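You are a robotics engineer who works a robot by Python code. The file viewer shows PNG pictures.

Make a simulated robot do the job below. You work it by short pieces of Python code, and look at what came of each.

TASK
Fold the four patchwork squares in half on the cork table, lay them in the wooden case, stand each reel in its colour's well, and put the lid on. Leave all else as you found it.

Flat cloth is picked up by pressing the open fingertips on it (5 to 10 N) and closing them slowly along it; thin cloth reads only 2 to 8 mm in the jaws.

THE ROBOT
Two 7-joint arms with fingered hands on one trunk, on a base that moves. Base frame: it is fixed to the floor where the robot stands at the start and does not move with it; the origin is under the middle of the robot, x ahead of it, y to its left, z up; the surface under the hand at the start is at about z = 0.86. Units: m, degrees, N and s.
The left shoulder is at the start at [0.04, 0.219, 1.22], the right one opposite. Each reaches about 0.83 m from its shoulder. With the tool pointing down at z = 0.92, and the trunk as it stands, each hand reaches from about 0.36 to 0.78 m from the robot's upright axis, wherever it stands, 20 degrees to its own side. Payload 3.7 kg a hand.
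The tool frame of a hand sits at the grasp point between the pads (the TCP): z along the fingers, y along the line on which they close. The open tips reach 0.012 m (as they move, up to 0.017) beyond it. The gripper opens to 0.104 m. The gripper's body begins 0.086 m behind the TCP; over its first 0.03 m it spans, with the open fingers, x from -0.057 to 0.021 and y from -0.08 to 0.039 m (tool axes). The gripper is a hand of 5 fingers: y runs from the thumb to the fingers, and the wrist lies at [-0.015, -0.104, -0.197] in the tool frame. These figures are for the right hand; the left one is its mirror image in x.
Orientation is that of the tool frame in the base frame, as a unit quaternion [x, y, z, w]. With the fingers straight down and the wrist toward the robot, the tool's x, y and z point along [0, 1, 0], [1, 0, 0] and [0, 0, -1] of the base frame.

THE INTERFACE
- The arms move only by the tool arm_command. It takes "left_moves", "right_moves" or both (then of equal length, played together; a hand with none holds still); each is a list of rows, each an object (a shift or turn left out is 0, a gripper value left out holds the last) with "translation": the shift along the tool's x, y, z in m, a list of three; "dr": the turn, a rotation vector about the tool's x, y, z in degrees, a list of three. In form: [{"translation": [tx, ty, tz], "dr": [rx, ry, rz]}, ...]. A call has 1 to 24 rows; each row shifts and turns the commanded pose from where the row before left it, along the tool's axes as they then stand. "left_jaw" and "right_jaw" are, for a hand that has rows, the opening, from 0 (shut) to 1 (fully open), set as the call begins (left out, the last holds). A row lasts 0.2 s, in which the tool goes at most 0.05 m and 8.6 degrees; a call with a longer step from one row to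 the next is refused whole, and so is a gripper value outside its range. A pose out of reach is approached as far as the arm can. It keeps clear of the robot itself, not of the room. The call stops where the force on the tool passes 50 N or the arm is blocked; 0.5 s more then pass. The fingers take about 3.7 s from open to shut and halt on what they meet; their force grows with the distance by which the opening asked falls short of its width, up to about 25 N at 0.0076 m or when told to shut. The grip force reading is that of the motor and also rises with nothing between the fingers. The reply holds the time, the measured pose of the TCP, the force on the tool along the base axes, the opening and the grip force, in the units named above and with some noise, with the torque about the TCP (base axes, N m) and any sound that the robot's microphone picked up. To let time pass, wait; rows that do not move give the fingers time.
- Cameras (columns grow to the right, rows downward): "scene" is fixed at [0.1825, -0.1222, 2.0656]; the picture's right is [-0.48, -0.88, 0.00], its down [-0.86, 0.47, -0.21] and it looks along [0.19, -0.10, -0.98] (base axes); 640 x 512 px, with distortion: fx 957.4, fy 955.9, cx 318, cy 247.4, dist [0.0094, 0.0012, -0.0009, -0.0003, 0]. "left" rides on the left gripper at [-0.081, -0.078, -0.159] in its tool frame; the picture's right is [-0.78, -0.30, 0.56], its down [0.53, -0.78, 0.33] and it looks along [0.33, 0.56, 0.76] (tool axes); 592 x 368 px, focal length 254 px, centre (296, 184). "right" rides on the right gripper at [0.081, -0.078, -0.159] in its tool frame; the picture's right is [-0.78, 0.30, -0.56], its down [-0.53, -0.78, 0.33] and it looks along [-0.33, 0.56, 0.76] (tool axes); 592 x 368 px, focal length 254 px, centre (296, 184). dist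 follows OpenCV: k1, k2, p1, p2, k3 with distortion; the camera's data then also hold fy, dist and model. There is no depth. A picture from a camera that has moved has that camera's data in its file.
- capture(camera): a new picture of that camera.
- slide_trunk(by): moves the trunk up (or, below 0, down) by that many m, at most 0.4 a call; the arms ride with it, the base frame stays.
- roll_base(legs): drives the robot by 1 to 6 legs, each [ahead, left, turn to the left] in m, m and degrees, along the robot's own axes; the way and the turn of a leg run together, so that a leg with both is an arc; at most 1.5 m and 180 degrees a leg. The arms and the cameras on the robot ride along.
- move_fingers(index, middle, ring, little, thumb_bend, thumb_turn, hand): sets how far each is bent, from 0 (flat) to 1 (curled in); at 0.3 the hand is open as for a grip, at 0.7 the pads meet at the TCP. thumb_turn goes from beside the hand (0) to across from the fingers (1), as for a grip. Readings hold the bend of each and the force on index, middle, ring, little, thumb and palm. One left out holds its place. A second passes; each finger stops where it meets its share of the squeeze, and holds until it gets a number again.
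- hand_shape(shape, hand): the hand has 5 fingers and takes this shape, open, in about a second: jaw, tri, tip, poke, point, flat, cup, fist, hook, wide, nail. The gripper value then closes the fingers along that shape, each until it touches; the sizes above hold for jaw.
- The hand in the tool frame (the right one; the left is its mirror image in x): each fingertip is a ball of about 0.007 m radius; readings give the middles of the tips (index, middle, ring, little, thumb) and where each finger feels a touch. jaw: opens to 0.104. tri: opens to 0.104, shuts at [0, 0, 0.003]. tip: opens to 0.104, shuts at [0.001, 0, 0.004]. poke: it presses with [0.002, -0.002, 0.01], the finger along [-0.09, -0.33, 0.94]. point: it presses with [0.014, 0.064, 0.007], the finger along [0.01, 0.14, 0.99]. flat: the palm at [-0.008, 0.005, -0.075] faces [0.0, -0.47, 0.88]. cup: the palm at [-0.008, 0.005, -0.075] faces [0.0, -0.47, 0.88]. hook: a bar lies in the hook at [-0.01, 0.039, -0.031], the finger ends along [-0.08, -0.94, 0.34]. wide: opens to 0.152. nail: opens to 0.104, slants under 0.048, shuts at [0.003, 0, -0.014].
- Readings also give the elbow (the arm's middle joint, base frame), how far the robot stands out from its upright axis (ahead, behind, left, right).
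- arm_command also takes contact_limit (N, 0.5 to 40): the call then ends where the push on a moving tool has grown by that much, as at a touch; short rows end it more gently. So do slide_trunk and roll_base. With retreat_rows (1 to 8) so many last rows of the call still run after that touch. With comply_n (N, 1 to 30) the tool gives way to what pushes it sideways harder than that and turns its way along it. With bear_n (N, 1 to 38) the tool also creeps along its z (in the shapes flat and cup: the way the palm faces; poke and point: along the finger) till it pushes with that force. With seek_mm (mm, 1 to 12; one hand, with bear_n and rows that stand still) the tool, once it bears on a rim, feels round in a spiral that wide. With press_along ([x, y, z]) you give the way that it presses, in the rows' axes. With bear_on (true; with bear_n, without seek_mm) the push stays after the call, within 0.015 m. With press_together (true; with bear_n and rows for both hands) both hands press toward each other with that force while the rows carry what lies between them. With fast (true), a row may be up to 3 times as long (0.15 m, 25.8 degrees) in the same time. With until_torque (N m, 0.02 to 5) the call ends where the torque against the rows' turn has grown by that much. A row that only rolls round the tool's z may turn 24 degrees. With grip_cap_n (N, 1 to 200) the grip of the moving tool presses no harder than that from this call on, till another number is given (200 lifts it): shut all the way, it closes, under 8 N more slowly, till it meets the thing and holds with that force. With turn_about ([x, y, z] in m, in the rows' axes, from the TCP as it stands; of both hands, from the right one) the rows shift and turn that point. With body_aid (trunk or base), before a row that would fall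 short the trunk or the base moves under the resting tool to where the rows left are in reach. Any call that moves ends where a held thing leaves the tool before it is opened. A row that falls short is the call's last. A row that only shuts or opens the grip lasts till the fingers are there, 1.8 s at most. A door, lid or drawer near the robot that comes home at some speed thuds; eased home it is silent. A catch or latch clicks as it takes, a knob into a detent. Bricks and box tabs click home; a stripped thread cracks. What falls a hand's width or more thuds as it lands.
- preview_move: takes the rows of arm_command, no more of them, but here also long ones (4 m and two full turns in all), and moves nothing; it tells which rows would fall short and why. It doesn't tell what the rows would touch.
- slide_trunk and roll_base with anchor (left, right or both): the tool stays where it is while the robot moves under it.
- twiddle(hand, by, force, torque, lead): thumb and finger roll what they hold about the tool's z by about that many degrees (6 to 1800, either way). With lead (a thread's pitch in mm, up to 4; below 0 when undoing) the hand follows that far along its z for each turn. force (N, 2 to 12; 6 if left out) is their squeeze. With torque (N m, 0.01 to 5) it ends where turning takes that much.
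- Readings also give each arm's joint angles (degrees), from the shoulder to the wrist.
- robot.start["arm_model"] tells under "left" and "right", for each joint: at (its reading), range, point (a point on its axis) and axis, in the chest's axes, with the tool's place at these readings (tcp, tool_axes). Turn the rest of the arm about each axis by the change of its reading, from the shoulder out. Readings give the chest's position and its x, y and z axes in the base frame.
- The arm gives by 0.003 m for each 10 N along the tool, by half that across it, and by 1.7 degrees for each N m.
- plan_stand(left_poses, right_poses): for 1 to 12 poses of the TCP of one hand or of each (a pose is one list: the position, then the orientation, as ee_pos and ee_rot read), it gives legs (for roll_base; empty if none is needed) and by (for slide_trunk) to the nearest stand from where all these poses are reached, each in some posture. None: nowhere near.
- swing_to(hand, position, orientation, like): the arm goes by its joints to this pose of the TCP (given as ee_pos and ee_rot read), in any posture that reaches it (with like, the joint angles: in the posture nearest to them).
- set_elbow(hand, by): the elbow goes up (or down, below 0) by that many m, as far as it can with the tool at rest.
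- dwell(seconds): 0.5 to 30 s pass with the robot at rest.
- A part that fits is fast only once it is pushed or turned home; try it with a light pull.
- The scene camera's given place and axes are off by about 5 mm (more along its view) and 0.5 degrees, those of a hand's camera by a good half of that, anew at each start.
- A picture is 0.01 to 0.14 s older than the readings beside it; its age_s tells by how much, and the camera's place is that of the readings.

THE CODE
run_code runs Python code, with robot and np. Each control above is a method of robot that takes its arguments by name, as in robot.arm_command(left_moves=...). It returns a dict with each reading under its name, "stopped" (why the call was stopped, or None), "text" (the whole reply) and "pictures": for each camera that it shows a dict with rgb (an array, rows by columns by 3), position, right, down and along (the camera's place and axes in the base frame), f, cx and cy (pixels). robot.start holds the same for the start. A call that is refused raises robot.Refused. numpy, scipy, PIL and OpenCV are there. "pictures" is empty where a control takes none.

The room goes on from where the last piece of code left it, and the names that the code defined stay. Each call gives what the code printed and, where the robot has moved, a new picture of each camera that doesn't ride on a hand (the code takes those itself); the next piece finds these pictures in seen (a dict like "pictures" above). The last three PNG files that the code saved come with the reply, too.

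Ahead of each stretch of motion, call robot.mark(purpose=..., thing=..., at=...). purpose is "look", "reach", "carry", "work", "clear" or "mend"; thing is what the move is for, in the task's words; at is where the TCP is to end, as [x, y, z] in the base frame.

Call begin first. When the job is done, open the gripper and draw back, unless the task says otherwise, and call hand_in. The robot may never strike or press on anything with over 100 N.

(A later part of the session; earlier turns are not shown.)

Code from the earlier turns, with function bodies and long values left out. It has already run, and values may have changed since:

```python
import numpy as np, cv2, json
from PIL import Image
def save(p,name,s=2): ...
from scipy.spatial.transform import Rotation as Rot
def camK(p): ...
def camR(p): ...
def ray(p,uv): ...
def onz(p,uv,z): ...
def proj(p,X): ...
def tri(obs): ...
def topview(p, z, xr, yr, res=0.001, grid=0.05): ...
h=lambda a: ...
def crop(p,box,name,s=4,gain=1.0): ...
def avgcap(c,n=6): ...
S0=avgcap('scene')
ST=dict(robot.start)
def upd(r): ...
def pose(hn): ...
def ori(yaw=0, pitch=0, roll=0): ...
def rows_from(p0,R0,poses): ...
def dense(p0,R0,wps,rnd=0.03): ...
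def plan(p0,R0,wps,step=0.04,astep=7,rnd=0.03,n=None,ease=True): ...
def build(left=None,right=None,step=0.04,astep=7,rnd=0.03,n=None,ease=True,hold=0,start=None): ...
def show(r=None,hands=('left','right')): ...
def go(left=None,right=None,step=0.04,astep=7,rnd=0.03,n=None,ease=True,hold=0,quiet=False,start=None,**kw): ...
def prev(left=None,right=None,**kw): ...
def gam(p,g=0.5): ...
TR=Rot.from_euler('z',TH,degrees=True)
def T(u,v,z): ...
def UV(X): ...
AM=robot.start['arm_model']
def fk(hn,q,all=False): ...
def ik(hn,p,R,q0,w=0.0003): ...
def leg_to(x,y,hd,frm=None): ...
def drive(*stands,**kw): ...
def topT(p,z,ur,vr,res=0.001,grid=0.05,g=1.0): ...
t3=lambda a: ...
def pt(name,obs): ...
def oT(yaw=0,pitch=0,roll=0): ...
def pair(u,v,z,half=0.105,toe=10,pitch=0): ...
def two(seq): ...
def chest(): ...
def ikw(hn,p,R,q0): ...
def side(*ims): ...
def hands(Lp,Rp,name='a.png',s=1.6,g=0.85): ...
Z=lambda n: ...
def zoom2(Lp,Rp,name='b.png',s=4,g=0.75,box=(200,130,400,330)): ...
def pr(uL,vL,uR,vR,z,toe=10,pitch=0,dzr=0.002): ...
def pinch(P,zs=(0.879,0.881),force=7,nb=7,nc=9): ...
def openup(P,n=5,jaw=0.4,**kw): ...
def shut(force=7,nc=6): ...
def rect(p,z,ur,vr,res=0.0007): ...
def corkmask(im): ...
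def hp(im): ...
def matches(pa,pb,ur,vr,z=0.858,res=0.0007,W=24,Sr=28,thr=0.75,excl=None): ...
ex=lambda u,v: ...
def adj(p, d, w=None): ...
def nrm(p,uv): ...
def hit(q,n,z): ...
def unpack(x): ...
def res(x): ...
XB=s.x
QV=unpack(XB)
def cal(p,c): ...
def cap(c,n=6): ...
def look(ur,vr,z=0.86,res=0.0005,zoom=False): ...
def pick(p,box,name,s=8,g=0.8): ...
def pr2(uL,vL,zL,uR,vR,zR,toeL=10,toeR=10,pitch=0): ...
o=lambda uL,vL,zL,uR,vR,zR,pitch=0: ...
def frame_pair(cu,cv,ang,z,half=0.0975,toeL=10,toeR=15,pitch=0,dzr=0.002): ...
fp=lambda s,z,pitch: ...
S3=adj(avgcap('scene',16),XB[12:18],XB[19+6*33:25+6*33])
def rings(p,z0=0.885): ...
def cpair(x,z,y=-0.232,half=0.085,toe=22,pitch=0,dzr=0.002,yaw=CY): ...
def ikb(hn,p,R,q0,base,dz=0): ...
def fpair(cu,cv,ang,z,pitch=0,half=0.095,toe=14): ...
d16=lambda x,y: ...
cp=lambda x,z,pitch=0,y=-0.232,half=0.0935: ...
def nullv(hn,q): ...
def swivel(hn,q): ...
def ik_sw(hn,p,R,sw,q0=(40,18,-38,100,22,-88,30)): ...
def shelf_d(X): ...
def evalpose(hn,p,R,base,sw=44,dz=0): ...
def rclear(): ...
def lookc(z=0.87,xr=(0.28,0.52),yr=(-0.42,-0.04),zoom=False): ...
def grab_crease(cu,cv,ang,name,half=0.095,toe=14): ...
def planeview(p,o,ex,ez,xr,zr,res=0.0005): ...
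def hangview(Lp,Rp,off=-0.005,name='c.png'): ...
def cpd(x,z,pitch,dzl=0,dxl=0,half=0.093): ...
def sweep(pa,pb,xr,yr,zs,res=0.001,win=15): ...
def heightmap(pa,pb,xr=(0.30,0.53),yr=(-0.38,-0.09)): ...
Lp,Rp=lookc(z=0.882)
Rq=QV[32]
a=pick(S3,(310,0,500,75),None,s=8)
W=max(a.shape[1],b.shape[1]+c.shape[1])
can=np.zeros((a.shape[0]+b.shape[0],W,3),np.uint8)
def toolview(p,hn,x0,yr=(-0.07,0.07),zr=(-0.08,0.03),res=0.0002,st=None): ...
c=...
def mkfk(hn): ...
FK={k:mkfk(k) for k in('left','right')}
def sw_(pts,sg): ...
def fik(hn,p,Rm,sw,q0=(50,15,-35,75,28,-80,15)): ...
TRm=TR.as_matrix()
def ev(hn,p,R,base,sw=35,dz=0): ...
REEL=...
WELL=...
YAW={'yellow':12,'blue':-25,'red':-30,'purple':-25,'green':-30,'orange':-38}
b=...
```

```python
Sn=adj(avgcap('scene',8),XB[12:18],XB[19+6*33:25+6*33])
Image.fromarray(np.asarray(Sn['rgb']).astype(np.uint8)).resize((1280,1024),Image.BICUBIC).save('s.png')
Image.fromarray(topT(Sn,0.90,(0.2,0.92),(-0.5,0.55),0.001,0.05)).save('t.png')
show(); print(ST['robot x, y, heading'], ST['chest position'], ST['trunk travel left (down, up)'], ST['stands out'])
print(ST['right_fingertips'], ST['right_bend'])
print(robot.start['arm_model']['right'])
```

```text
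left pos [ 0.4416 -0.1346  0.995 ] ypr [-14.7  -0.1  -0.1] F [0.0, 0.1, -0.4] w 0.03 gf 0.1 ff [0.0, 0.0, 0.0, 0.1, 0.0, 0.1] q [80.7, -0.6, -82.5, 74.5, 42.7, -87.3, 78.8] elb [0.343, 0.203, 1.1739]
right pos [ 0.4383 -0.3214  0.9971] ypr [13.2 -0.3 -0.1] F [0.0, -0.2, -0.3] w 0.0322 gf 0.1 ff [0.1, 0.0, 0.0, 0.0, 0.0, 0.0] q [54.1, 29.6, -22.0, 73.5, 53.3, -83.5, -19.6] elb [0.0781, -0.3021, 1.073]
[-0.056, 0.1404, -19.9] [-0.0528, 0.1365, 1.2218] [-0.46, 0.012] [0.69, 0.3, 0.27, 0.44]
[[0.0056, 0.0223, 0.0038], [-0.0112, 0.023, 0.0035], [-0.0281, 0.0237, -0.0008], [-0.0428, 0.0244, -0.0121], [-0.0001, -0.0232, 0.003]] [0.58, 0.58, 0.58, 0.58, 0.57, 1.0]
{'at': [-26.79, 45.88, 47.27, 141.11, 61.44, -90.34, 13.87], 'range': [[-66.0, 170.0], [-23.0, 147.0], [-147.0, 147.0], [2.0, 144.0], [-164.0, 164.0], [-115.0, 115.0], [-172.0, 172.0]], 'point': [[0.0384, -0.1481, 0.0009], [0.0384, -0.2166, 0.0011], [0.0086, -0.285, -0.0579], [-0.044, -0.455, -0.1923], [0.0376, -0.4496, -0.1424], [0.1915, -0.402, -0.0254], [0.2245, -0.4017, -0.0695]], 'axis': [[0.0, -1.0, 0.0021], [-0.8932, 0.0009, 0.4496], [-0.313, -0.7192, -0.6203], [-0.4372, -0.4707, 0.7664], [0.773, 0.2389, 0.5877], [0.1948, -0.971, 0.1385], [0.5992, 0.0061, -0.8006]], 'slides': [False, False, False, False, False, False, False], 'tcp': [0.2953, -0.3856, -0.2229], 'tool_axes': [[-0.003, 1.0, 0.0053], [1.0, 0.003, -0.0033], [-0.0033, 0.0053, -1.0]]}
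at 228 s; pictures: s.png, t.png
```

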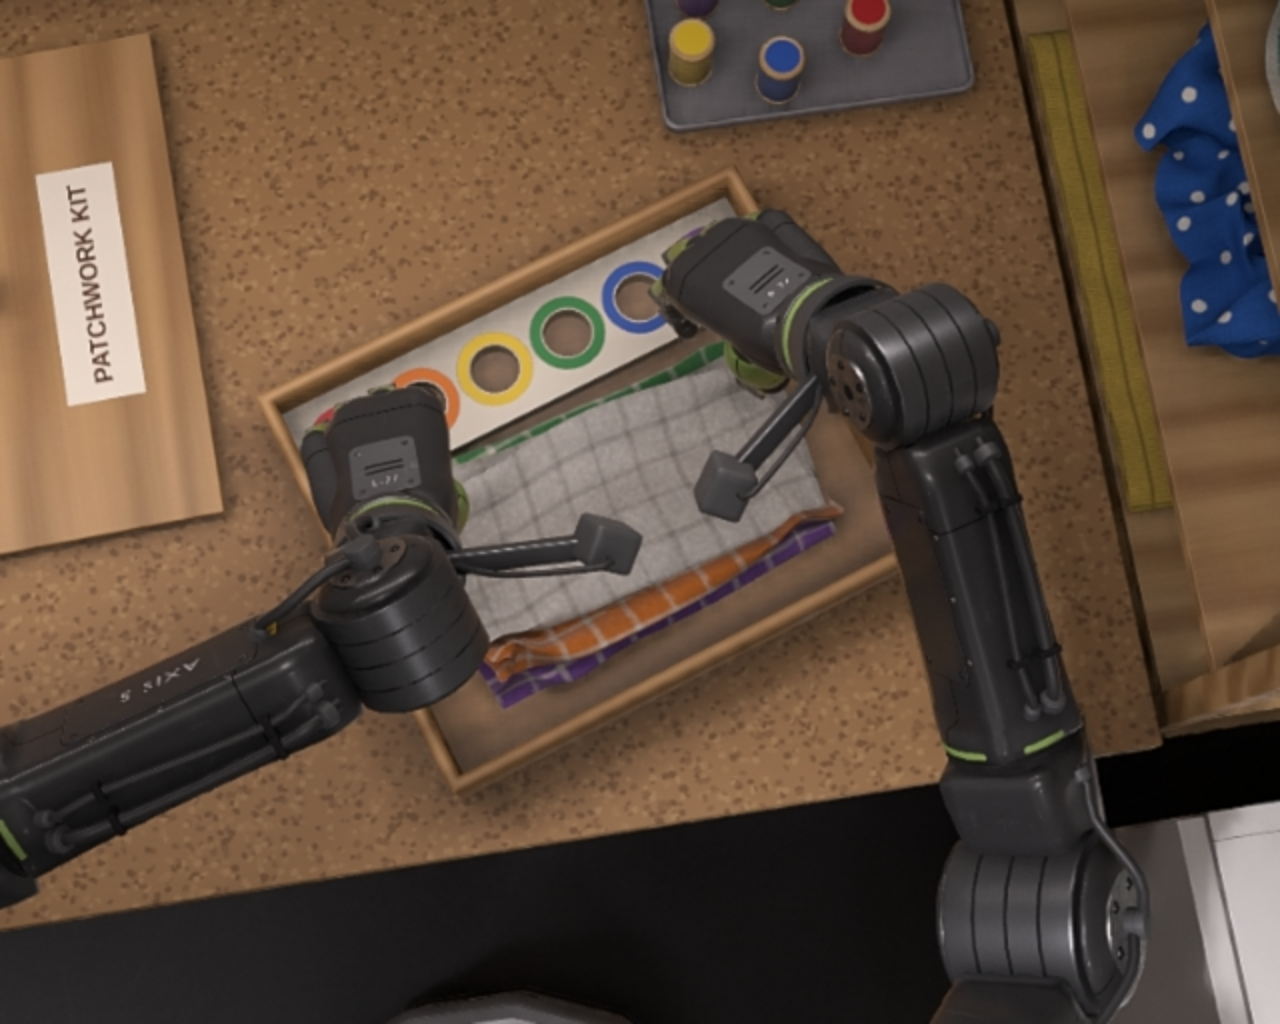

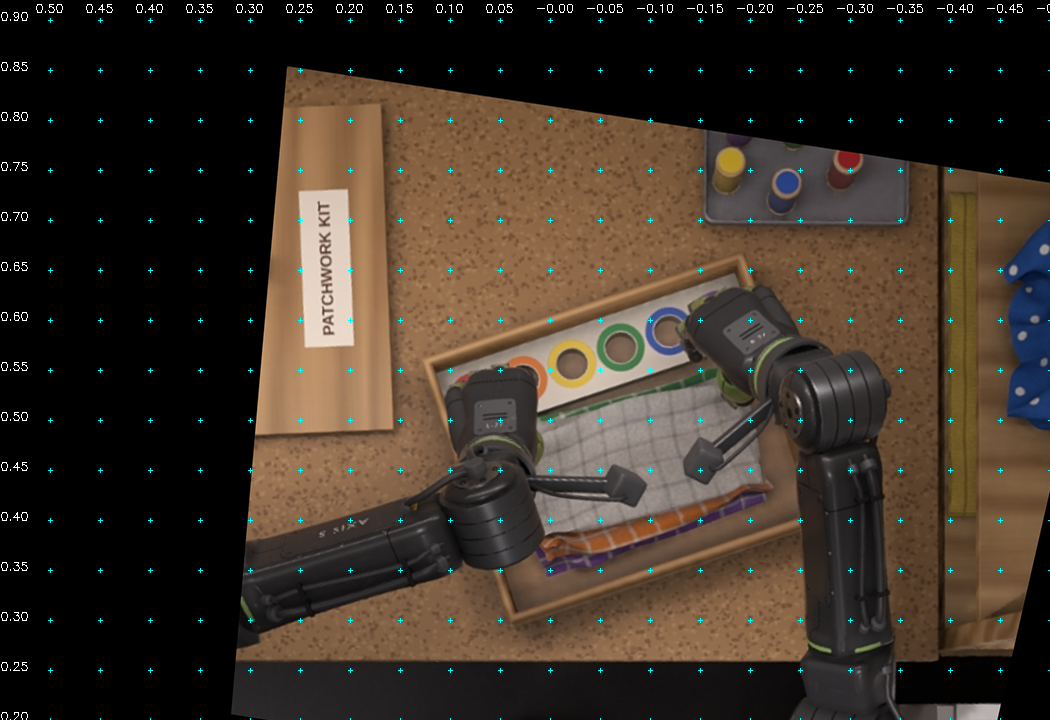

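```python
print(WELL,REEL,YAW)
def arm_pts(hn,p,R,base,sw=35):
    C=Rot.from_euler('z',base[2],degrees=True).as_matrix(); c=np.array([base[0],base[1],1.22])
    q,e,pts,s=fik(hn,C.T@(np.array(p)-c),C.T@R.as_matrix(),sw); W=pts@C.T+c
    t=np.linspace(0,1,13)[:,None]; Q=np.vstack([W[1]+(W[3]-W[1])*t,W[3]+(W[5]-W[3])*t])
    return q,e,Q,W
def case_d(Q):
    dx=np.maximum(np.maximum(0.288-Q[:,0],Q[:,0]-0.562),0); dy=np.maximum(np.maximum(-0.40-Q[:,1],Q[:,1]+0.065),0); dz=np.maximum(Q[:,2]-0.915,0)
    return np.sqrt(dx**2+dy**2+dz**2).min()
for (u,v,h) in [(0.04,0.07,5),(0.04,0.07,-5),(0.02,0.05,5),(0.0,0.05,10),(0.02,0.03,15)]:
    b=list(T(u,v,0)[:2])+[h]
    print('stand',u,v,h)
    for c in ['blue','orange','purple','red','yellow','green']:
        out=''
        for nm,p,R in (('reel',T(*REEL[c],0.901),ori(YAW[c],10)),('reelup',T(*REEL[c],0.965),ori(YAW[c],10)),('well',np.r_[WELL[c],0.914],ori(-10,10)),('wellup',np.r_[WELL[c],0.965],ori(-10,10))):
            q,e,Q,W=arm_pts('right',p,R,b,35)
            QU=Q@TRm
            d=np.hypot(np.maximum(0.265-QU[:,0],0),np.maximum(QU[:,1]+0.40,0)).min()
            out+=f' | {nm} e{e:.3f} q4 {q[3]:.0f} q6 {q[5]:.0f} sh {d:.3f} cs {case_d(Q):.3f} ez {W[3][2]:.3f}'
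        print(' ',c[:3],out)
```

```text
{'red': (0.5245, -0.104), 'orange': (0.5235, -0.156), 'yellow': (0.523, -0.2085), 'green': (0.522, -0.261), 'blue': (0.521, -0.313), 'purple': (0.52, -0.3655)} {'yellow': (0.758, -0.18), 'blue': (0.736, -0.2365), 'red': (0.76, -0.298), 'purple': (0.806, -0.191), 'green': (0.805, -0.249), 'orange': (0.818, -0.337)} {'yellow': 12, 'blue': -25, 'red': -30, 'purple': -25, 'green': -30, 'orange': -38}
stand 0.04 0.07 5
  blu  | reel e0.000 q4 86 q6 -64 sh 0.128 cs 0.098 ez 0.994 | reelup e0.000 q4 90 q6 -73 sh 0.118 cs 0.119 ez 1.015 | well e0.000 q4 123 q6 -76 sh 0.135 cs 0.110 ez 0.954 | wellup e0.000 q4 126 q6 -85 sh 0.122 cs 0.124 ez 0.968
  ora  | reel e0.000 q4 49 q6 -51 sh 0.092 cs 0.146 ez 1.061 | reelup e0.000 q4 55 q6 -60 sh 0.092 cs 0.165 ez 1.080 | well e0.000 q4 129 q6 -89 sh 0.171 cs 0.087 ez 0.949 | wellup e0.000 q4 133 q6 -99 sh 0.182 cs 0.081 ez 0.961
  pur  | reel e0.000 q4 68 q6 -58 sh 0.165 cs 0.110 ez 1.025 | reelup e0.000 q4 72 q6 -67 sh 0.156 cs 0.131 ez 1.046 | well e0.000 q4 117 q6 -73 sh 0.126 cs 0.115 ez 0.959 | wellup e0.000 q4 120 q6 -82 sh 0.110 cs 0.133 ez 0.974
  red  | reel e0.000 q4 74 q6 -60 sh 0.112 cs 0.111 ez 1.013 | reelup e0.000 q4 79 q6 -68 sh 0.108 cs 0.133 ez 1.035 | well e0.000 q4 128 q6 -94 sh 0.199 cs 0.071 ez 0.950 | wellup e0.000 q4 132 q6 -104 sh 0.216 cs 0.059 ez 0.963
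  yel  | reel e0.000 q4 68 q6 -63 sh 0.134 cs 0.114 ez 1.024 | reelup e0.000 q4 73 q6 -70 sh 0.124 cs 0.134 ez 1.045 | well e0.000 q4 129 q6 -84 sh 0.152 cs 0.098 ez 0.949 | wellup e0.000 q4 133 q6 -94 sh 0.156 cs 0.099 ez 0.961
  gre  | reel e0.000 q4 64 q6 -57 sh 0.149 cs 0.117 ez 1.031 | reelup e0.000 q4 69 q6 -66 sh 0.139 cs 0.137 ez 1.052 | well e0.000 q4 127 q6 -79 sh 0.142 cs 0.105 ez 0.951 | wellup e0.000 q4 130 q6 -89 sh 0.137 cs 0.114 ez 0.963
stand 0.04 0.07 -5
  blu  | reel e0.000 q4 78 q6 -62 sh 0.124 cs 0.110 ez 1.007 | reelup e0.000 q4 82 q6 -71 sh 0.114 cs 0.133 ez 1.029 | well e0.000 q4 116 q6 -75 sh 0.124 cs 0.114 ez 0.959 | wellup e0.000 q4 120 q6 -84 sh 0.114 cs 0.130 ez 0.975
  ora  | reel e0.000 q4 32 q6 -44 sh 0.092 cs 0.175 ez 1.094 | reelup e0.000 q4 41 q6 -54 sh 0.092 cs 0.192 ez 1.107 | well e0.000 q4 122 q6 -87 sh 0.171 cs 0.092 ez 0.954 | wellup e0.000 q4 125 q6 -96 sh 0.181 cs 0.092 ez 0.968
  pur  | reel e0.000 q4 55 q6 -54 sh 0.170 cs 0.133 ez 1.048 | reelup e0.000 q4 61 q6 -63 sh 0.161 cs 0.153 ez 1.068 | well e0.000 q4 111 q6 -72 sh 0.114 cs 0.119 ez 0.965 | wellup e0.000 q4 114 q6 -80 sh 0.100 cs 0.138 ez 0.981
  red  | reel e0.000 q4 65 q6 -57 sh 0.112 cs 0.124 ez 1.029 | reelup e0.000 q4 70 q6 -65 sh 0.106 cs 0.148 ez 1.050 | well e0.000 q4 120 q6 -91 sh 0.201 cs 0.080 ez 0.956 | wellup e0.000 q4 124 q6 -100 sh 0.214 cs 0.074 ez 0.970
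  yel  | reel e0.000 q4 58 q6 -59 sh 0.134 cs 0.132 ez 1.043 | reelup e0.000 q4 63 q6 -66 sh 0.124 cs 0.153 ez 1.064 | well e0.000 q4 122 q6 -83 sh 0.149 cs 0.101 ez 0.954 | wellup e0.000 q4 125 q6 -92 sh 0.153 cs 0.107 ez 0.969
  gre  | reel e0.000 q4 52 q6 -52 sh 0.152 cs 0.140 ez 1.054 | reelup e0.000 q4 58 q6 -61 sh 0.142 cs 0.159 ez 1.073 | well e0.000 q4 120 q6 -79 sh 0.134 cs 0.108 ez 0.956 | wellup e0.000 q4 123 q6 -88 sh 0.131 cs 0.120 ez 0.971
stand 0.02 0.05 5
  blu  | reel e0.000 q4 82 q6 -63 sh 0.119 cs 0.105 ez 1.000 | reelup e0.000 q4 86 q6 -72 sh 0.110 cs 0.126 ez 1.022 | well e0.000 q4 119 q6 -76 sh 0.121 cs 0.112 ez 0.957 | wellup e0.000 q4 123 q6 -85 sh 0.111 cs 0.127 ez 0.971
  ora  | reel e0.000 q4 42 q6 -48 sh 0.092 cs 0.160 ez 1.075 | reelup e0.000 q4 49 q6 -57 sh 0.092 cs 0.177 ez 1.092 | well e0.000 q4 124 q6 -88 sh 0.168 cs 0.088 ez 0.952 | wellup e0.000 q4 128 q6 -98 sh 0.178 cs 0.086 ez 0.966
  pur  | reel e0.000 q4 61 q6 -56 sh 0.162 cs 0.122 ez 1.037 | reelup e0.000 q4 66 q6 -65 sh 0.153 cs 0.143 ez 1.058 | well e0.000 q4 114 q6 -73 sh 0.112 cs 0.117 ez 0.962 | wellup e0.000 q4 117 q6 -81 sh 0.098 cs 0.135 ez 0.978
  red  | reel e0.000 q4 70 q6 -59 sh 0.111 cs 0.118 ez 1.021 | reelup e0.000 q4 75 q6 -67 sh 0.101 cs 0.141 ez 1.042 | well e0.000 q4 122 q6 -93 sh 0.198 cs 0.075 ez 0.954 | wellup e0.000 q4 126 q6 -102 sh 0.213 cs 0.067 ez 0.968
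  yel  | reel e0.000 q4 63 q6 -60 sh 0.128 cs 0.123 ez 1.033 | reelup e0.000 q4 68 q6 -68 sh 0.118 cs 0.143 ez 1.054 | well e0.000 q4 124 q6 -84 sh 0.145 cs 0.099 ez 0.952 | wellup e0.000 q4 128 q6 -93 sh 0.150 cs 0.102 ez 0.966
  gre  | reel e0.000 q4 58 q6 -55 sh 0.145 cs 0.129 ez 1.042 | reelup e0.000 q4 64 q6 -64 sh 0.135 cs 0.148 ez 1.063 | well e0.000 q4 122 q6 -79 sh 0.130 cs 0.106 ez 0.954 | wellup e0.000 q4 126 q6 -89 sh 0.128 cs 0.116 ez 0.968
stand 0.0 0.05 10
  blu  | reel e0.000 q4 80 q6 -62 sh 0.128 cs 0.107 ez 1.004 | reelup e0.000 q4 84 q6 -71 sh 0.118 cs 0.130 ez 1.026 | well e0.000 q4 118 q6 -75 sh 0.131 cs 0.113 ez 0.958 | wellup e0.000 q4 121 q6 -84 sh 0.120 cs 0.129 ez 0.973
  ora  | reel e0.000 q4 36 q6 -45 sh 0.092 cs 0.169 ez 1.086 | reelup e0.000 q4 44 q6 -55 sh 0.092 cs 0.186 ez 1.101 | well e0.000 q4 124 q6 -87 sh 0.173 cs 0.091 ez 0.952 | wellup e0.000 q4 128 q6 -97 sh 0.183 cs 0.090 ez 0.966
  pur  | reel e0.000 q4 58 q6 -55 sh 0.171 cs 0.127 ez 1.042 | reelup e0.000 q4 64 q6 -64 sh 0.162 cs 0.147 ez 1.062 | well e0.000 q4 112 q6 -72 sh 0.122 cs 0.118 ez 0.964 | wellup e0.000 q4 116 q6 -80 sh 0.107 cs 0.137 ez 0.980
  red  | reel e0.000 q4 67 q6 -57 sh 0.112 cs 0.121 ez 1.026 | reelup e0.000 q4 72 q6 -66 sh 0.110 cs 0.145 ez 1.047 | well e0.000 q4 123 q6 -92 sh 0.202 cs 0.078 ez 0.954 | wellup e0.000 q4 126 q6 -101 sh 0.216 cs 0.071 ez 0.968
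  yel  | reel e0.000 q4 60 q6 -60 sh 0.135 cs 0.128 ez 1.039 | reelup e0.000 q4 65 q6 -67 sh 0.128 cs 0.148 ez 1.059 | well e0.000 q4 124 q6 -83 sh 0.153 cs 0.101 ez 0.953 | wellup e0.000 q4 128 q6 -92 sh 0.156 cs 0.106 ez 0.966
  gre  | reel e0.000 q4 55 q6 -53 sh 0.155 cs 0.134 ez 1.048 | reelup e0.000 q4 61 q6 -62 sh 0.145 cs 0.154 ez 1.068 | well e0.000 q4 122 q6 -78 sh 0.140 cs 0.108 ez 0.954 | wellup e0.000 q4 125 q6 -88 sh 0.136 cs 0.119 ez 0.969
stand 0.02 0.03 15
  blu  | reel e0.000 q4 90 q6 -66 sh 0.116 cs 0.094 ez 0.988 | reelup e0.000 q4 94 q6 -75 sh 0.105 cs 0.114 ez 1.010 | well e0.000 q4 125 q6 -77 sh 0.120 cs 0.109 ez 0.952 | wellup e0.000 q4 129 q6 -86 sh 0.110 cs 0.120 ez 0.965
  ora  | reel e0.000 q4 55 q6 -54 sh 0.092 cs 0.133 ez 1.048 | reelup e0.000 q4 61 q6 -63 sh 0.092 cs 0.153 ez 1.068 | well e0.000 q4 130 q6 -91 sh 0.162 cs 0.081 ez 0.949 | wellup e0.000 q4 134 q6 -101 sh 0.176 cs 0.071 ez 0.961
  pur  | reel e0.000 q4 72 q6 -60 sh 0.151 cs 0.103 ez 1.018 | reelup e0.000 q4 76 q6 -69 sh 0.143 cs 0.124 ez 1.039 | well e0.000 q4 120 q6 -74 sh 0.113 cs 0.113 ez 0.956 | wellup e0.000 q4 123 q6 -83 sh 0.098 cs 0.130 ez 0.971
  red  | reel e0.000 q4 79 q6 -62 sh 0.106 cs 0.105 ez 1.006 | reelup e0.000 q4 83 q6 -71 sh 0.095 cs 0.127 ez 1.027 | well e0.000 q4 127 q6 -96 sh 0.194 cs 0.063 ez 0.950 | wellup e0.000 q4 131 q6 -106 sh 0.212 cs 0.053 ez 0.963
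  yel  | reel e0.000 q4 73 q6 -63 sh 0.120 cs 0.107 ez 1.016 | reelup e0.000 q4 78 q6 -70 sh 0.110 cs 0.126 ez 1.037 | well e0.000 q4 130 q6 -85 sh 0.140 cs 0.094 ez 0.949 | wellup e0.000 q4 134 q6 -96 sh 0.147 cs 0.093 ez 0.960
  gre  | reel e0.000 q4 69 q6 -59 sh 0.135 cs 0.109 ez 1.022 | reelup e0.000 q4 74 q6 -68 sh 0.125 cs 0.129 ez 1.044 | well e0.000 q4 128 q6 -81 sh 0.127 cs 0.103 ez 0.949 | wellup e0.000 q4 132 q6 -91 sh 0.126 cs 0.109 ez 0.962
at 228 s; pictures: none, as the robot has not moved
```

```python
b=list(T(0.04,0.075,0)[:2])+[0.0]
robot.mark(purpose='reach',thing='blue reel',at=[float(x) for x in T(*REEL['blue'],0.901)])
r=drive(b)
rclear()
r=upd(robot.hand_shape(shape='tri',hand='right')); show(r,['right'])
print(ST['right_fingertips'],ST['right_bend'])
Rp=cap('right'); Image.fromarray(gam(Rp,0.8)['rgb']).resize((1184,736),Image.BICUBIC).save('r.png')
```

```text
legs [[ 0.132 -0.062 19.9  ]] base [0.0592, 0.0541, 0.1] uv [0.0376 0.0708 0.    ]
t 229.9 stopped: None
left pos [ 0.6248 -0.0297  0.9942] ypr [ 5.5 -0.2 -0.1] F [-0.2, 0.4, -0.7] w 0.03 gf 0.0 ff [0.1, 0.0, 0.0, 0.0, 0.1, 0.1] q [80.7, -0.7, -82.5, 74.4, 42.7, -87.3, 78.8] elb [0.4151, 0.2529, 1.1739]
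right pos [ 0.6856 -0.2056  0.9968] ypr [33.4 -0.3 -0. ] F [0.2, -0.2, -0.5] w 0.0322 gf 0.0 ff [0.1, 0.0, 0.0, 0.0, 0.0, 0.0] q [54.0, 29.7, -21.9, 73.6, 53.3, -83.5, -19.5] elb [0.3402, -0.313, 1.073]
  >> stops so far: 1
shelf clearance (axis) 0.221 swivel 35 elbow uv [ 0.4277 -0.1792  1.0725]
t 230.8 stopped: None
right pos [ 0.6851 -0.2059  0.997 ] ypr [33.4 -0.3 -0.2] F [0.1, 0.0, -0.5] w 0.0963 gf 0.0 ff [0.1, 0.0, 0.0, 0.0, 0.0, 0.1] q [54.0, 29.7, -21.9, 73.6, 53.3, -83.5, -19.6] elb [0.3402, -0.313, 1.073]
  >> stops so far: 1
[[0.0092, 0.0585, 0.0032], [-0.0089, 0.0583, 0.0045], [-0.0242, -0.0077, -0.0508], [-0.0356, -0.009, -0.0578], [0.0006, -0.0583, 0.0005]] [0.3, 0.3, 0.92, 0.94, 0.35, 0.98]
at 231 s; pictures: scene, r.png
```

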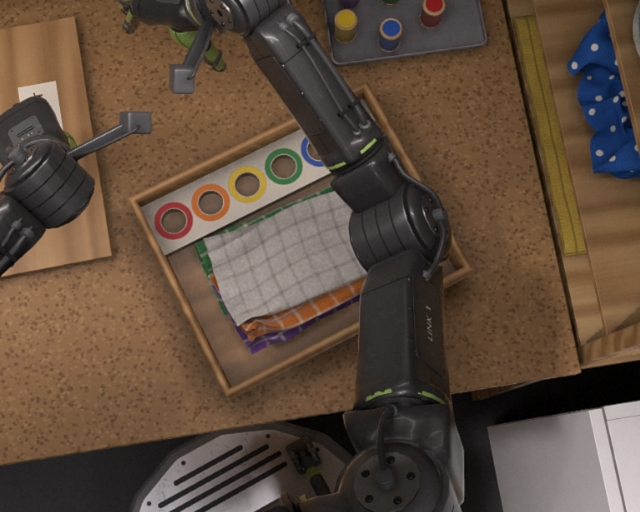

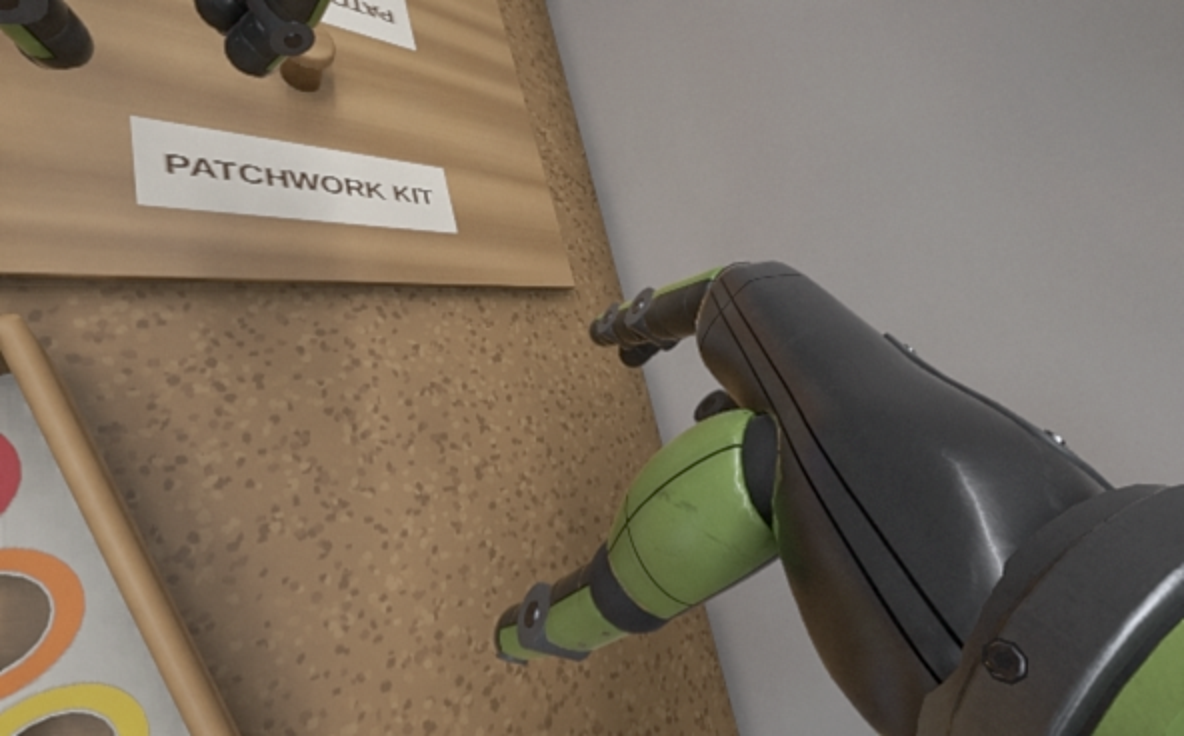

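```python
B=ST['robot x, y, heading']
KN=T(0.6595,0.3055,0.89); print(KN, 'left swivel now',swivel('left',np.array(ST['left_joint angles'])))
for gy in (-10,0,10,20,30):
  for sw in (45,75):
    a=arm_pts('left',KN,ori(gy,0),B,sw); c=arm_pts('left',np.array([0.425,-0.2325,0.94]),ori(gy-73.6,0),B,sw)
    print(gy,sw,np.round(a[0]),round(a[1],3),np.round(c[0]),round(c[1],3),'elb',np.round(c[3][3],3))
pb=T(*REEL['blue'],0.901); Rb=ori(-25,10)
hov=pb+Rb.apply([0,0,-0.06])
print(hov)
Lpark=(np.array([0.68,0.075,0.99]),ori(10,0))
prev(left=[Lpark],right=[(hov,Rb)])
```

```text
[0.7238 0.0666 0.89  ] left swivel now 78.34486909165994
-10 45 [ 61.   0. -52.  49.  26. -62.  30.] 0.0 [ 57. -20. -68.  68.  52. -69.  -8.] 0.011 elb [0.347 0.15  1.069]
-10 75 [ 72.   5. -80.  49.  47. -55.  42.] 0.0 [ 73. -17. -87.  68.  72. -54.   1.] 0.0 elb [0.382 0.163 1.137]
0 45 [ 61.  -2. -53.  48.  20. -66.  42.] 0.0 [ 56. -20. -69.  72.  44. -70.   6.] 0.007 elb [0.343 0.15  1.063]
0 75 [ 72.   3. -81.  48.  41. -60.  54.] 0.0 [ 73. -17. -88.  72.  62. -56.  18.] 0.0 elb [0.382 0.164 1.135]
10 45 [ 62.  -4. -54.  45.  15. -70.  53.] 0.0 [ 55. -20. -70.  74.  36. -73.  18.] 0.012 elb [0.34  0.15  1.059]
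10 75 [ 72.  -0. -81.  45.  38. -65.  65.] 0.0 [ 73. -18. -89.  74.  53. -60.  33.] 0.0 elb [0.38  0.161 1.133]
20 45 [ 64.  -8. -54.  40.  11. -73.  63.] 0.0 [ 54. -20. -72.  76.  29. -76.  30.] 0.028 elb [0.338 0.15  1.056]
20 75 [ 73.  -4. -82.  40.  36. -69.  73.] 0.0 [ 72. -19. -89.  76.  47. -65.  46.] 0.0 elb [0.377 0.154 1.133]
30 45 [ 66. -13. -54.  30.   9. -75.  72.] 0.0 [ 54. -20. -73.  76.  23. -81.  42.] 0.052 elb [0.337 0.149 1.054]
30 75 [ 73. -10. -82.  30.  36. -72.  79.] 0.0 [ 72. -20. -90.  76.  42. -70.  57.] 0.015 elb [0.375 0.149 1.132]
[ 0.6046 -0.4653  0.9601]
10 rows: every row is in reach
left fingertips at the last pose, as now bent (base frame): [[0.704, 0.073, 0.985], [0.701, 0.09, 0.985], [0.698, 0.107, 0.989], [0.697, 0.121, 1.002], [0.657, 0.071, 0.986]]
right fingertips at the last pose, as now bent (base frame): [[0.662, -0.481, 0.967], [0.654, -0.498, 0.966], [0.579, -0.481, 1.013], [0.573, -0.49, 1.02], [0.552, -0.44, 0.949]]
at 233 s; pictures: scene
```

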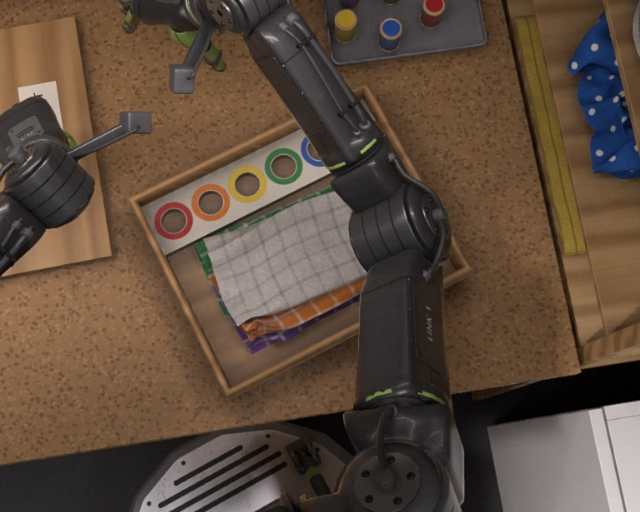

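```python
Lpark=(np.array([0.70,0.115,0.99]),ori(5,0))
robot.mark(purpose='reach',thing='blue reel',at=[float(x) for x in pb])
r=go(left=[Lpark],right=[(hov,Rb)],right_jaw=0.42)
rclear(); print(ST['right_fingertips'])
Rp=cap('right'); HP={'blue':Rp}
im=gam(Rp,0.8)['rgb'].copy()
big=np.array(Image.fromarray(im).resize((1776,1104),Image.BICUBIC))
def circ(p,c,rad,z,n=36):
    a=np.linspace(0,2*np.pi,n+1); return proj(p,np.c_[c[0]+rad*np.cos(a),c[1]+rad*np.sin(a),np.full(n+1,z)])
for c in REEL:
    uv=circ(Rp,T(*REEL[c],0),0.014,0.904); cv2.polylines(big,[np.round((uv+0.5)*3-0.5).astype(np.int32)],False,(0,255,255),1)
Image.fromarray(big).save('r.png')
```

```text
t 235.7 stopped: None
left pos [0.7004 0.1151 0.99  ] ypr [ 4.9 -0.3 -0.1] F [-0.1, -0.2, -0.2] w 0.03 gf 0.1 ff [0.0, 0.0, 0.0, 0.1, 0.0, 0.1] q [80.0, 16.8, -79.4, 72.6, 46.5, -75.7, 62.3] elb [0.4068, 0.3491, 1.171]
right pos [ 0.6043 -0.465   0.9594] ypr [-25.    9.9   0.1] F [0.1, -0.1, -0.2] w 0.0426 gf 0.1 ff [0.0, 0.1, 0.1, 0.1, 0.1, 0.1] q [21.2, 47.7, 3.3, 91.1, 29.1, -70.6, 22.8] elb [0.1991, -0.3978, 1.0301]
  >> left joints allow a turn about the tool's z of: [90.0, -60.0] | right joints allow a turn about the tool's z of: [130.0, -100.0] | stops so far: 1
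shelf clearance (axis) 0.093 swivel 43 elbow uv [ 0.322  -0.3072  1.0304]
[[0.009, 0.0301, 0.0035], [-0.0092, 0.0292, 0.0033], [-0.0244, -0.0072, -0.0557], [-0.0372, -0.0084, -0.0609], [-0.0002, -0.029, 0.0031]]
at 236 s; pictures: scene, r.png
```

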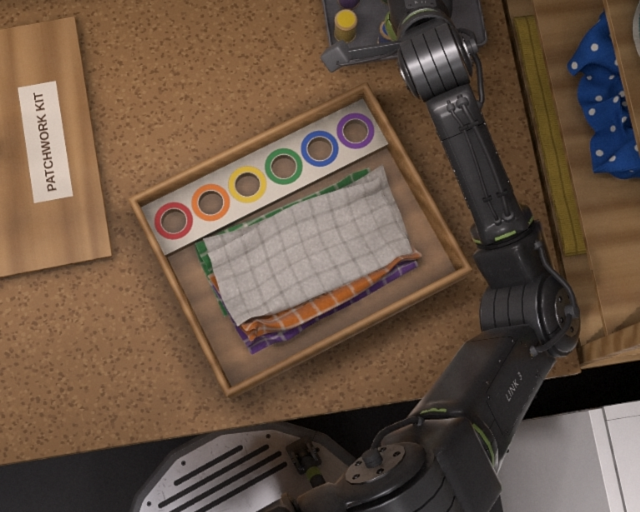

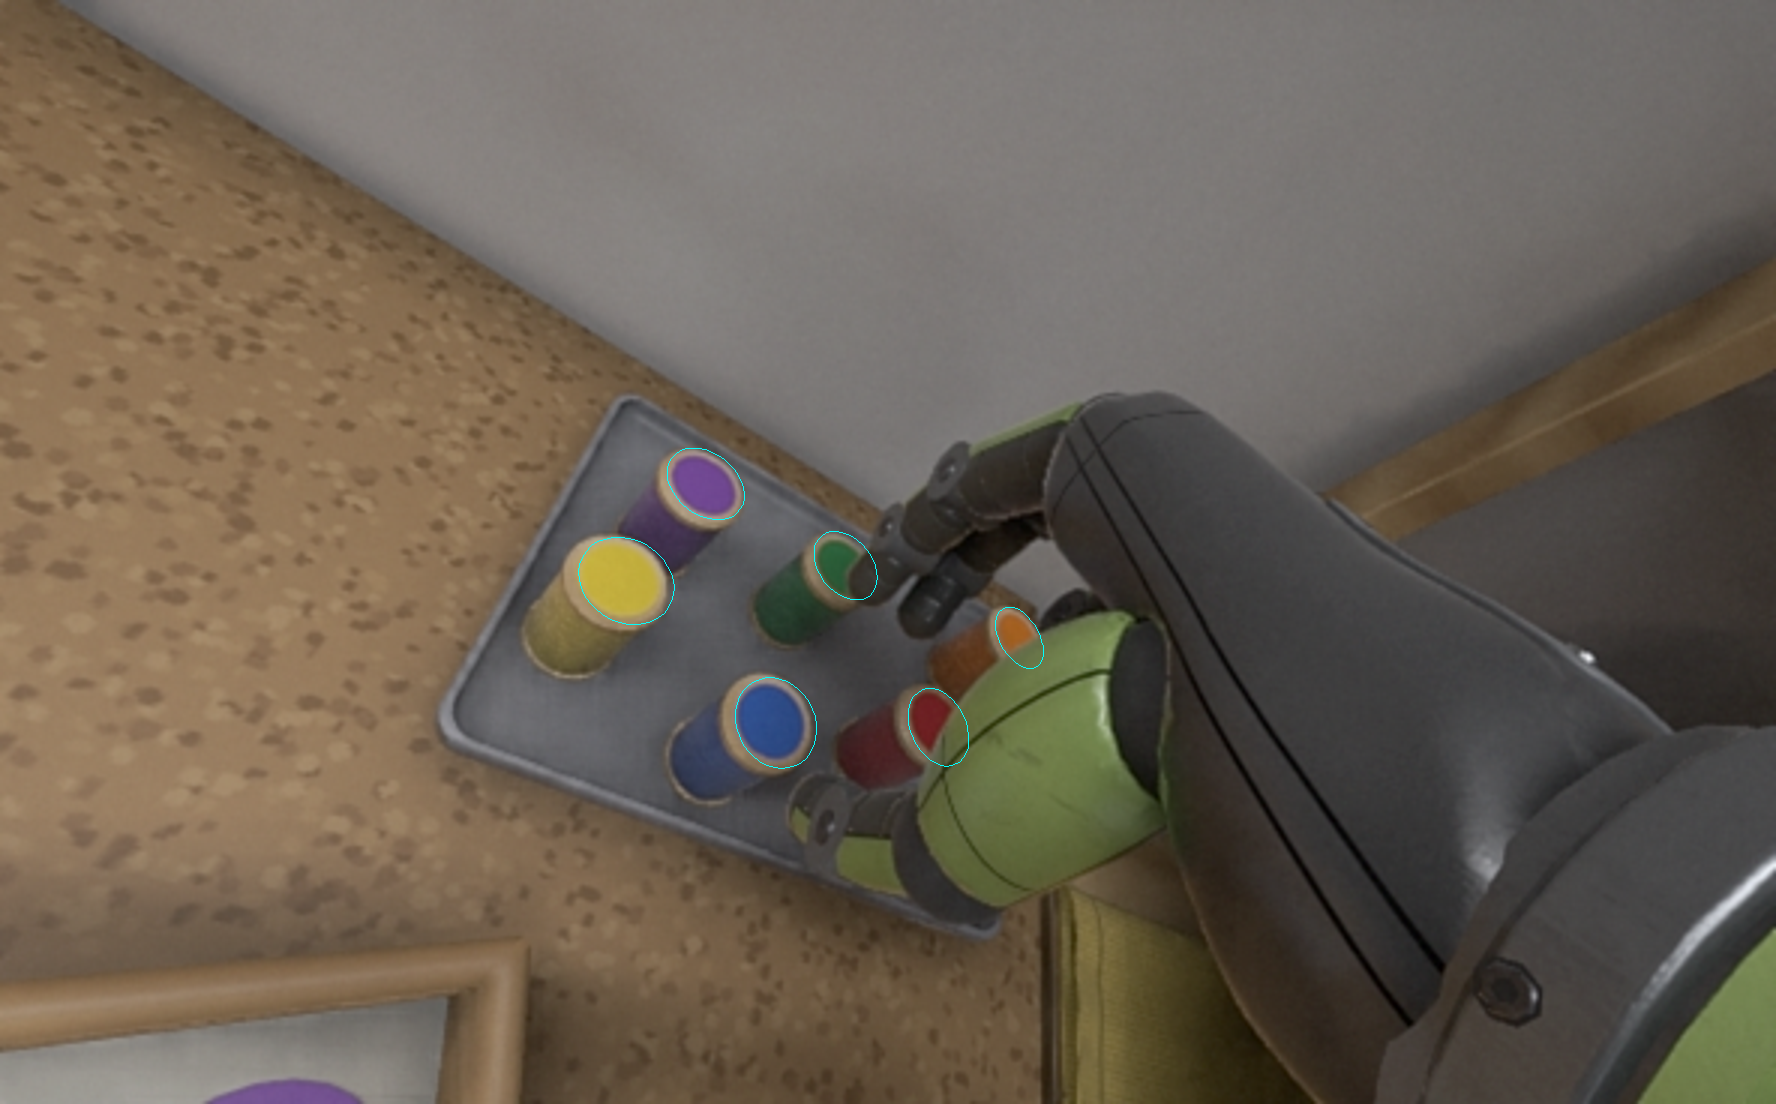

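```python
from scipy.optimize import least_squares
from scipy.ndimage import map_coordinates, gaussian_filter
def edge_fit(p,c0,z,rad,nang=72,span=0.003,sigma=0.6,sector=None,fixr=False,chan=None,it=2):
    """fit a horizontal circle at height z to the strongest colour edge along radial lines"""
    img=np.asarray(p['rgb']).astype(float)
    c=np.array(c0[:2],float); r0=rad
    for _ in range(it):
        a=np.linspace(0,2*np.pi,nang,endpoint=False)
        if sector is not None: a=a[sector(np.degrees(a))]
        s=np.linspace(-span,span,41); P=[];Wt=[]
        for t in a:
            d=np.array([np.cos(t),np.sin(t)]); X=c+np.outer(r0+s,d); uv=proj(p,np.c_[X,np.full(len(s),z)])
            v=np.stack([map_coordinates(img[...,k],[uv[:,1],uv[:,0]],order=3,mode='nearest') for k in range(3)],1)
            g=np.gradient(gaussian_filter(v,(2,0)),axis=0)
            m=np.linalg.norm(g,axis=1) if chan is None else g@np.array(chan)
            k=int(np.argmax(m[3:-3]))+3; P.append(X[k]); Wt.append(m[k])
        P=np.array(P)
        f=lambda x:(np.linalg.norm(P-x[:2],axis=1)-(rad if fixr else x[2]))*1000
        o=least_squares(f,np.r_[c,r0],loss='cauchy',f_scale=0.3); c=o.x[:2]; r0=rad if fixr else o.x[2]
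    return c,r0,float(np.mean(np.abs(f(o.x))<0.5))
MEAS={}
for c in REEL:
    cc,rr,inl=edge_fit(Rp,T(*REEL[c],0),0.904,0.011,span=0.0028,it=3)
    MEAS[c]=cc
    print(c,np.round(UV(np.r_[cc,0])[:2],4),'d',np.round(cc-T(*REEL[c],0)[:2],4),round(rr,4),round(inl,2))
Sn2=adj(avgcap('scene',8),XB[12:18],XB[19+6*33:25+6*33])
for c in ('yellow','blue','red'):
    cc,rr,inl=edge_fit(Sn,T(*REEL[c],0),0.904,0.011,span=0.0028,it=3)
    print('scene',c,np.round(UV(np.r_[cc,0])[:2],4),round(rr,4),round(inl,2))
    X,e=tri([(Sn,proj(Sn,np.array([np.r_[cc,0.904]]))[0]),(Rp,proj(Rp,np.array([np.r_[MEAS[c],0.904]]))[0])]); print('   tri',np.round(UV(X),4),np.round(e,4))
im=pick(Rp,(160,140,360,290),None,8)
for c in REEL:
    for rad,z,col in((0.011,0.904,(0,255,255)),(0.0145,0.904,(255,255,255)),(0.0145,0.862,(255,0,255))):
        uv=circ(Rp,MEAS[c],rad,z); cv2.polylines(im,[np.round((uv-[160,140]+0.5)*8-0.5).astype(np.int32)],False,col,1)
Image.fromarray(im).save('r.png')
```

```text
yellow [ 0.7583 -0.1784] d [0.0008 0.0014] 0.013 0.69
blue [ 0.7355 -0.2345] d [0.0002 0.002 ] 0.0114 0.94
red [ 0.7605 -0.2962] d [0.0011 0.0015] 0.0114 0.57
purple [ 0.8048 -0.1905] d [-0.001   0.0009] 0.0115 0.79
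green [ 0.803  -0.2481] d [-0.0016  0.0015] 0.0115 0.69
orange [ 0.8184 -0.3365] d [0.0006 0.0003] 0.0127 0.5
scene yellow [ 0.7587 -0.1805] 0.0129 0.62
   tri [ 0.7611 -0.1801  0.8994] [0.001 0.001]
scene blue [ 0.7361 -0.2363] 0.0113 0.97
   tri [ 0.7389 -0.2373  0.8978] [0. 0.]
scene red [ 0.7609 -0.2977] 0.0113 0.67
   tri [ 0.7622 -0.2983  0.9013] [0.0001 0.0001]
at 236 s; pictures: r.png
```

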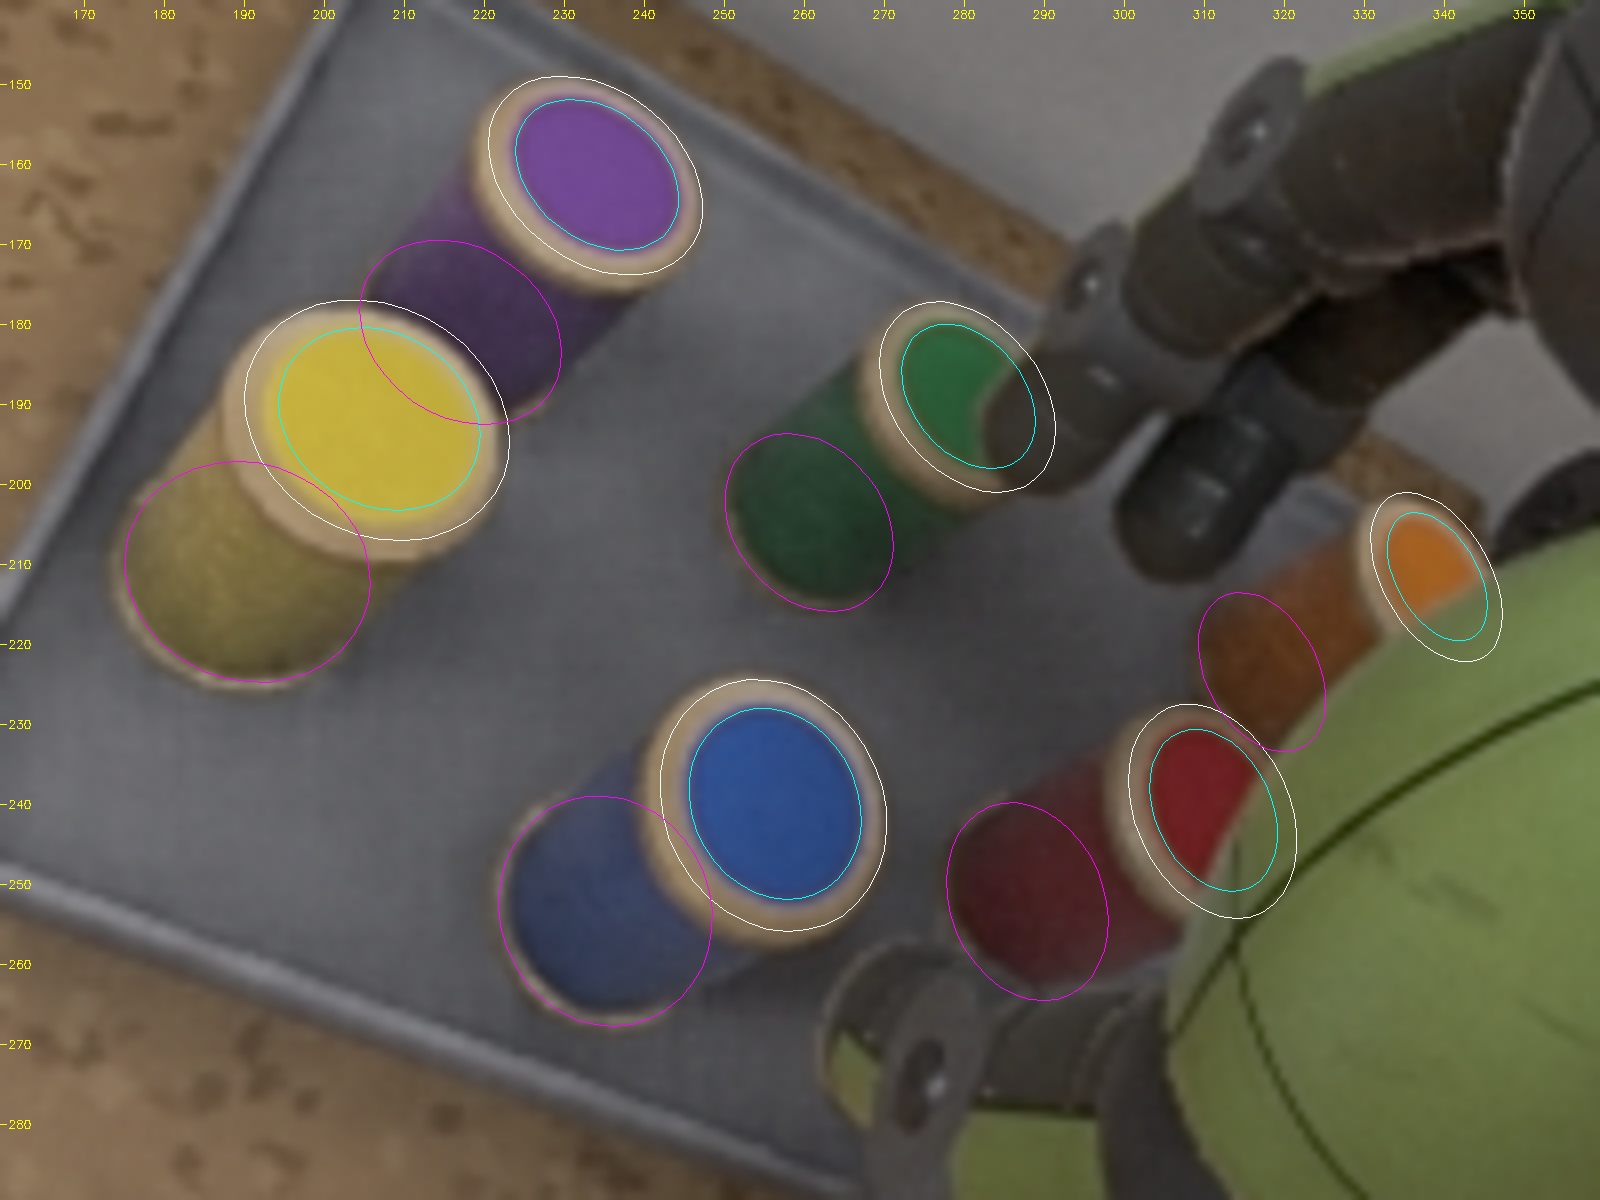

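```python
RE={'blue':T(0.7358,-0.2352,0),'red':T(0.7607,-0.2968,0),'yellow':T(0.7587,-0.1792,0),'purple':T(0.8052,-0.1912,0),'green':T(0.8035,-0.2488,0),'orange':T(0.8186,-0.3372,0)}
def grasp_pose(c,yaw,z=0.9015):
    R=ori(yaw,10); p=np.array([RE[c][0],RE[c][1],z])-ori(yaw,0).apply([0,0.001,0]); return p,R
pb,Rb=grasp_pose('blue',-25)
r=go(right=[(pb,Rb)],step=0.02)
if not r['stopped'] and np.linalg.norm(ST['right_contact_force'])<2.5:
    r=upd(robot.arm_command(right_moves=Z(1),right_jaw=0,grip_cap_n=10)); show(r,['right'])
print(ST['right_fingertips']); rclear()
Rp=cap('right'); pick(Rp,(200,150,400,300),'r.png',6)
```

```text
t 237.1 stopped: None
right pos [ 0.6137 -0.4683  0.9016] ypr [-24.9   9.9  -0.1] F [0.3, -0.1, -0.3] w 0.0426 gf 0.1 ff [0.0, 0.1, 0.0, 0.1, 0.0, 0.1] q [19.3, 44.1, 1.5, 84.3, 26.0, -61.8, 21.7] elb [0.1971, -0.384, 1.0131]
  >> right joints allow a turn about the tool's z of: [120.0, -90.0] | stops so far: 1
t 238.8 stopped: None
right pos [ 0.6138 -0.4682  0.9018] ypr [-24.9   9.9  -0.1] F [0.4, 0.0, -0.1] w 0.0212 gf 7.4 ff [4.9, 2.8, 0.0, 0.0, 7.4, 0.0] q [19.3, 44.1, 1.5, 84.3, 26.0, -61.8, 21.7] elb [0.1971, -0.384, 1.0131]
  >> right joints allow a turn about the tool's z of: [120.0, -90.0] | stops so far: 1
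[[0.0094, 0.0158, 0.0045], [-0.009, 0.0166, 0.0046], [-0.0256, -0.007, -0.0595], [-0.0361, -0.0081, -0.0643], [-0.0012, -0.0217, 0.0028]]
shelf clearance (axis) 0.106 swivel 43 elbow uv [ 0.3158 -0.2941  1.0135]
at 239 s; pictures: scene, r.png
```

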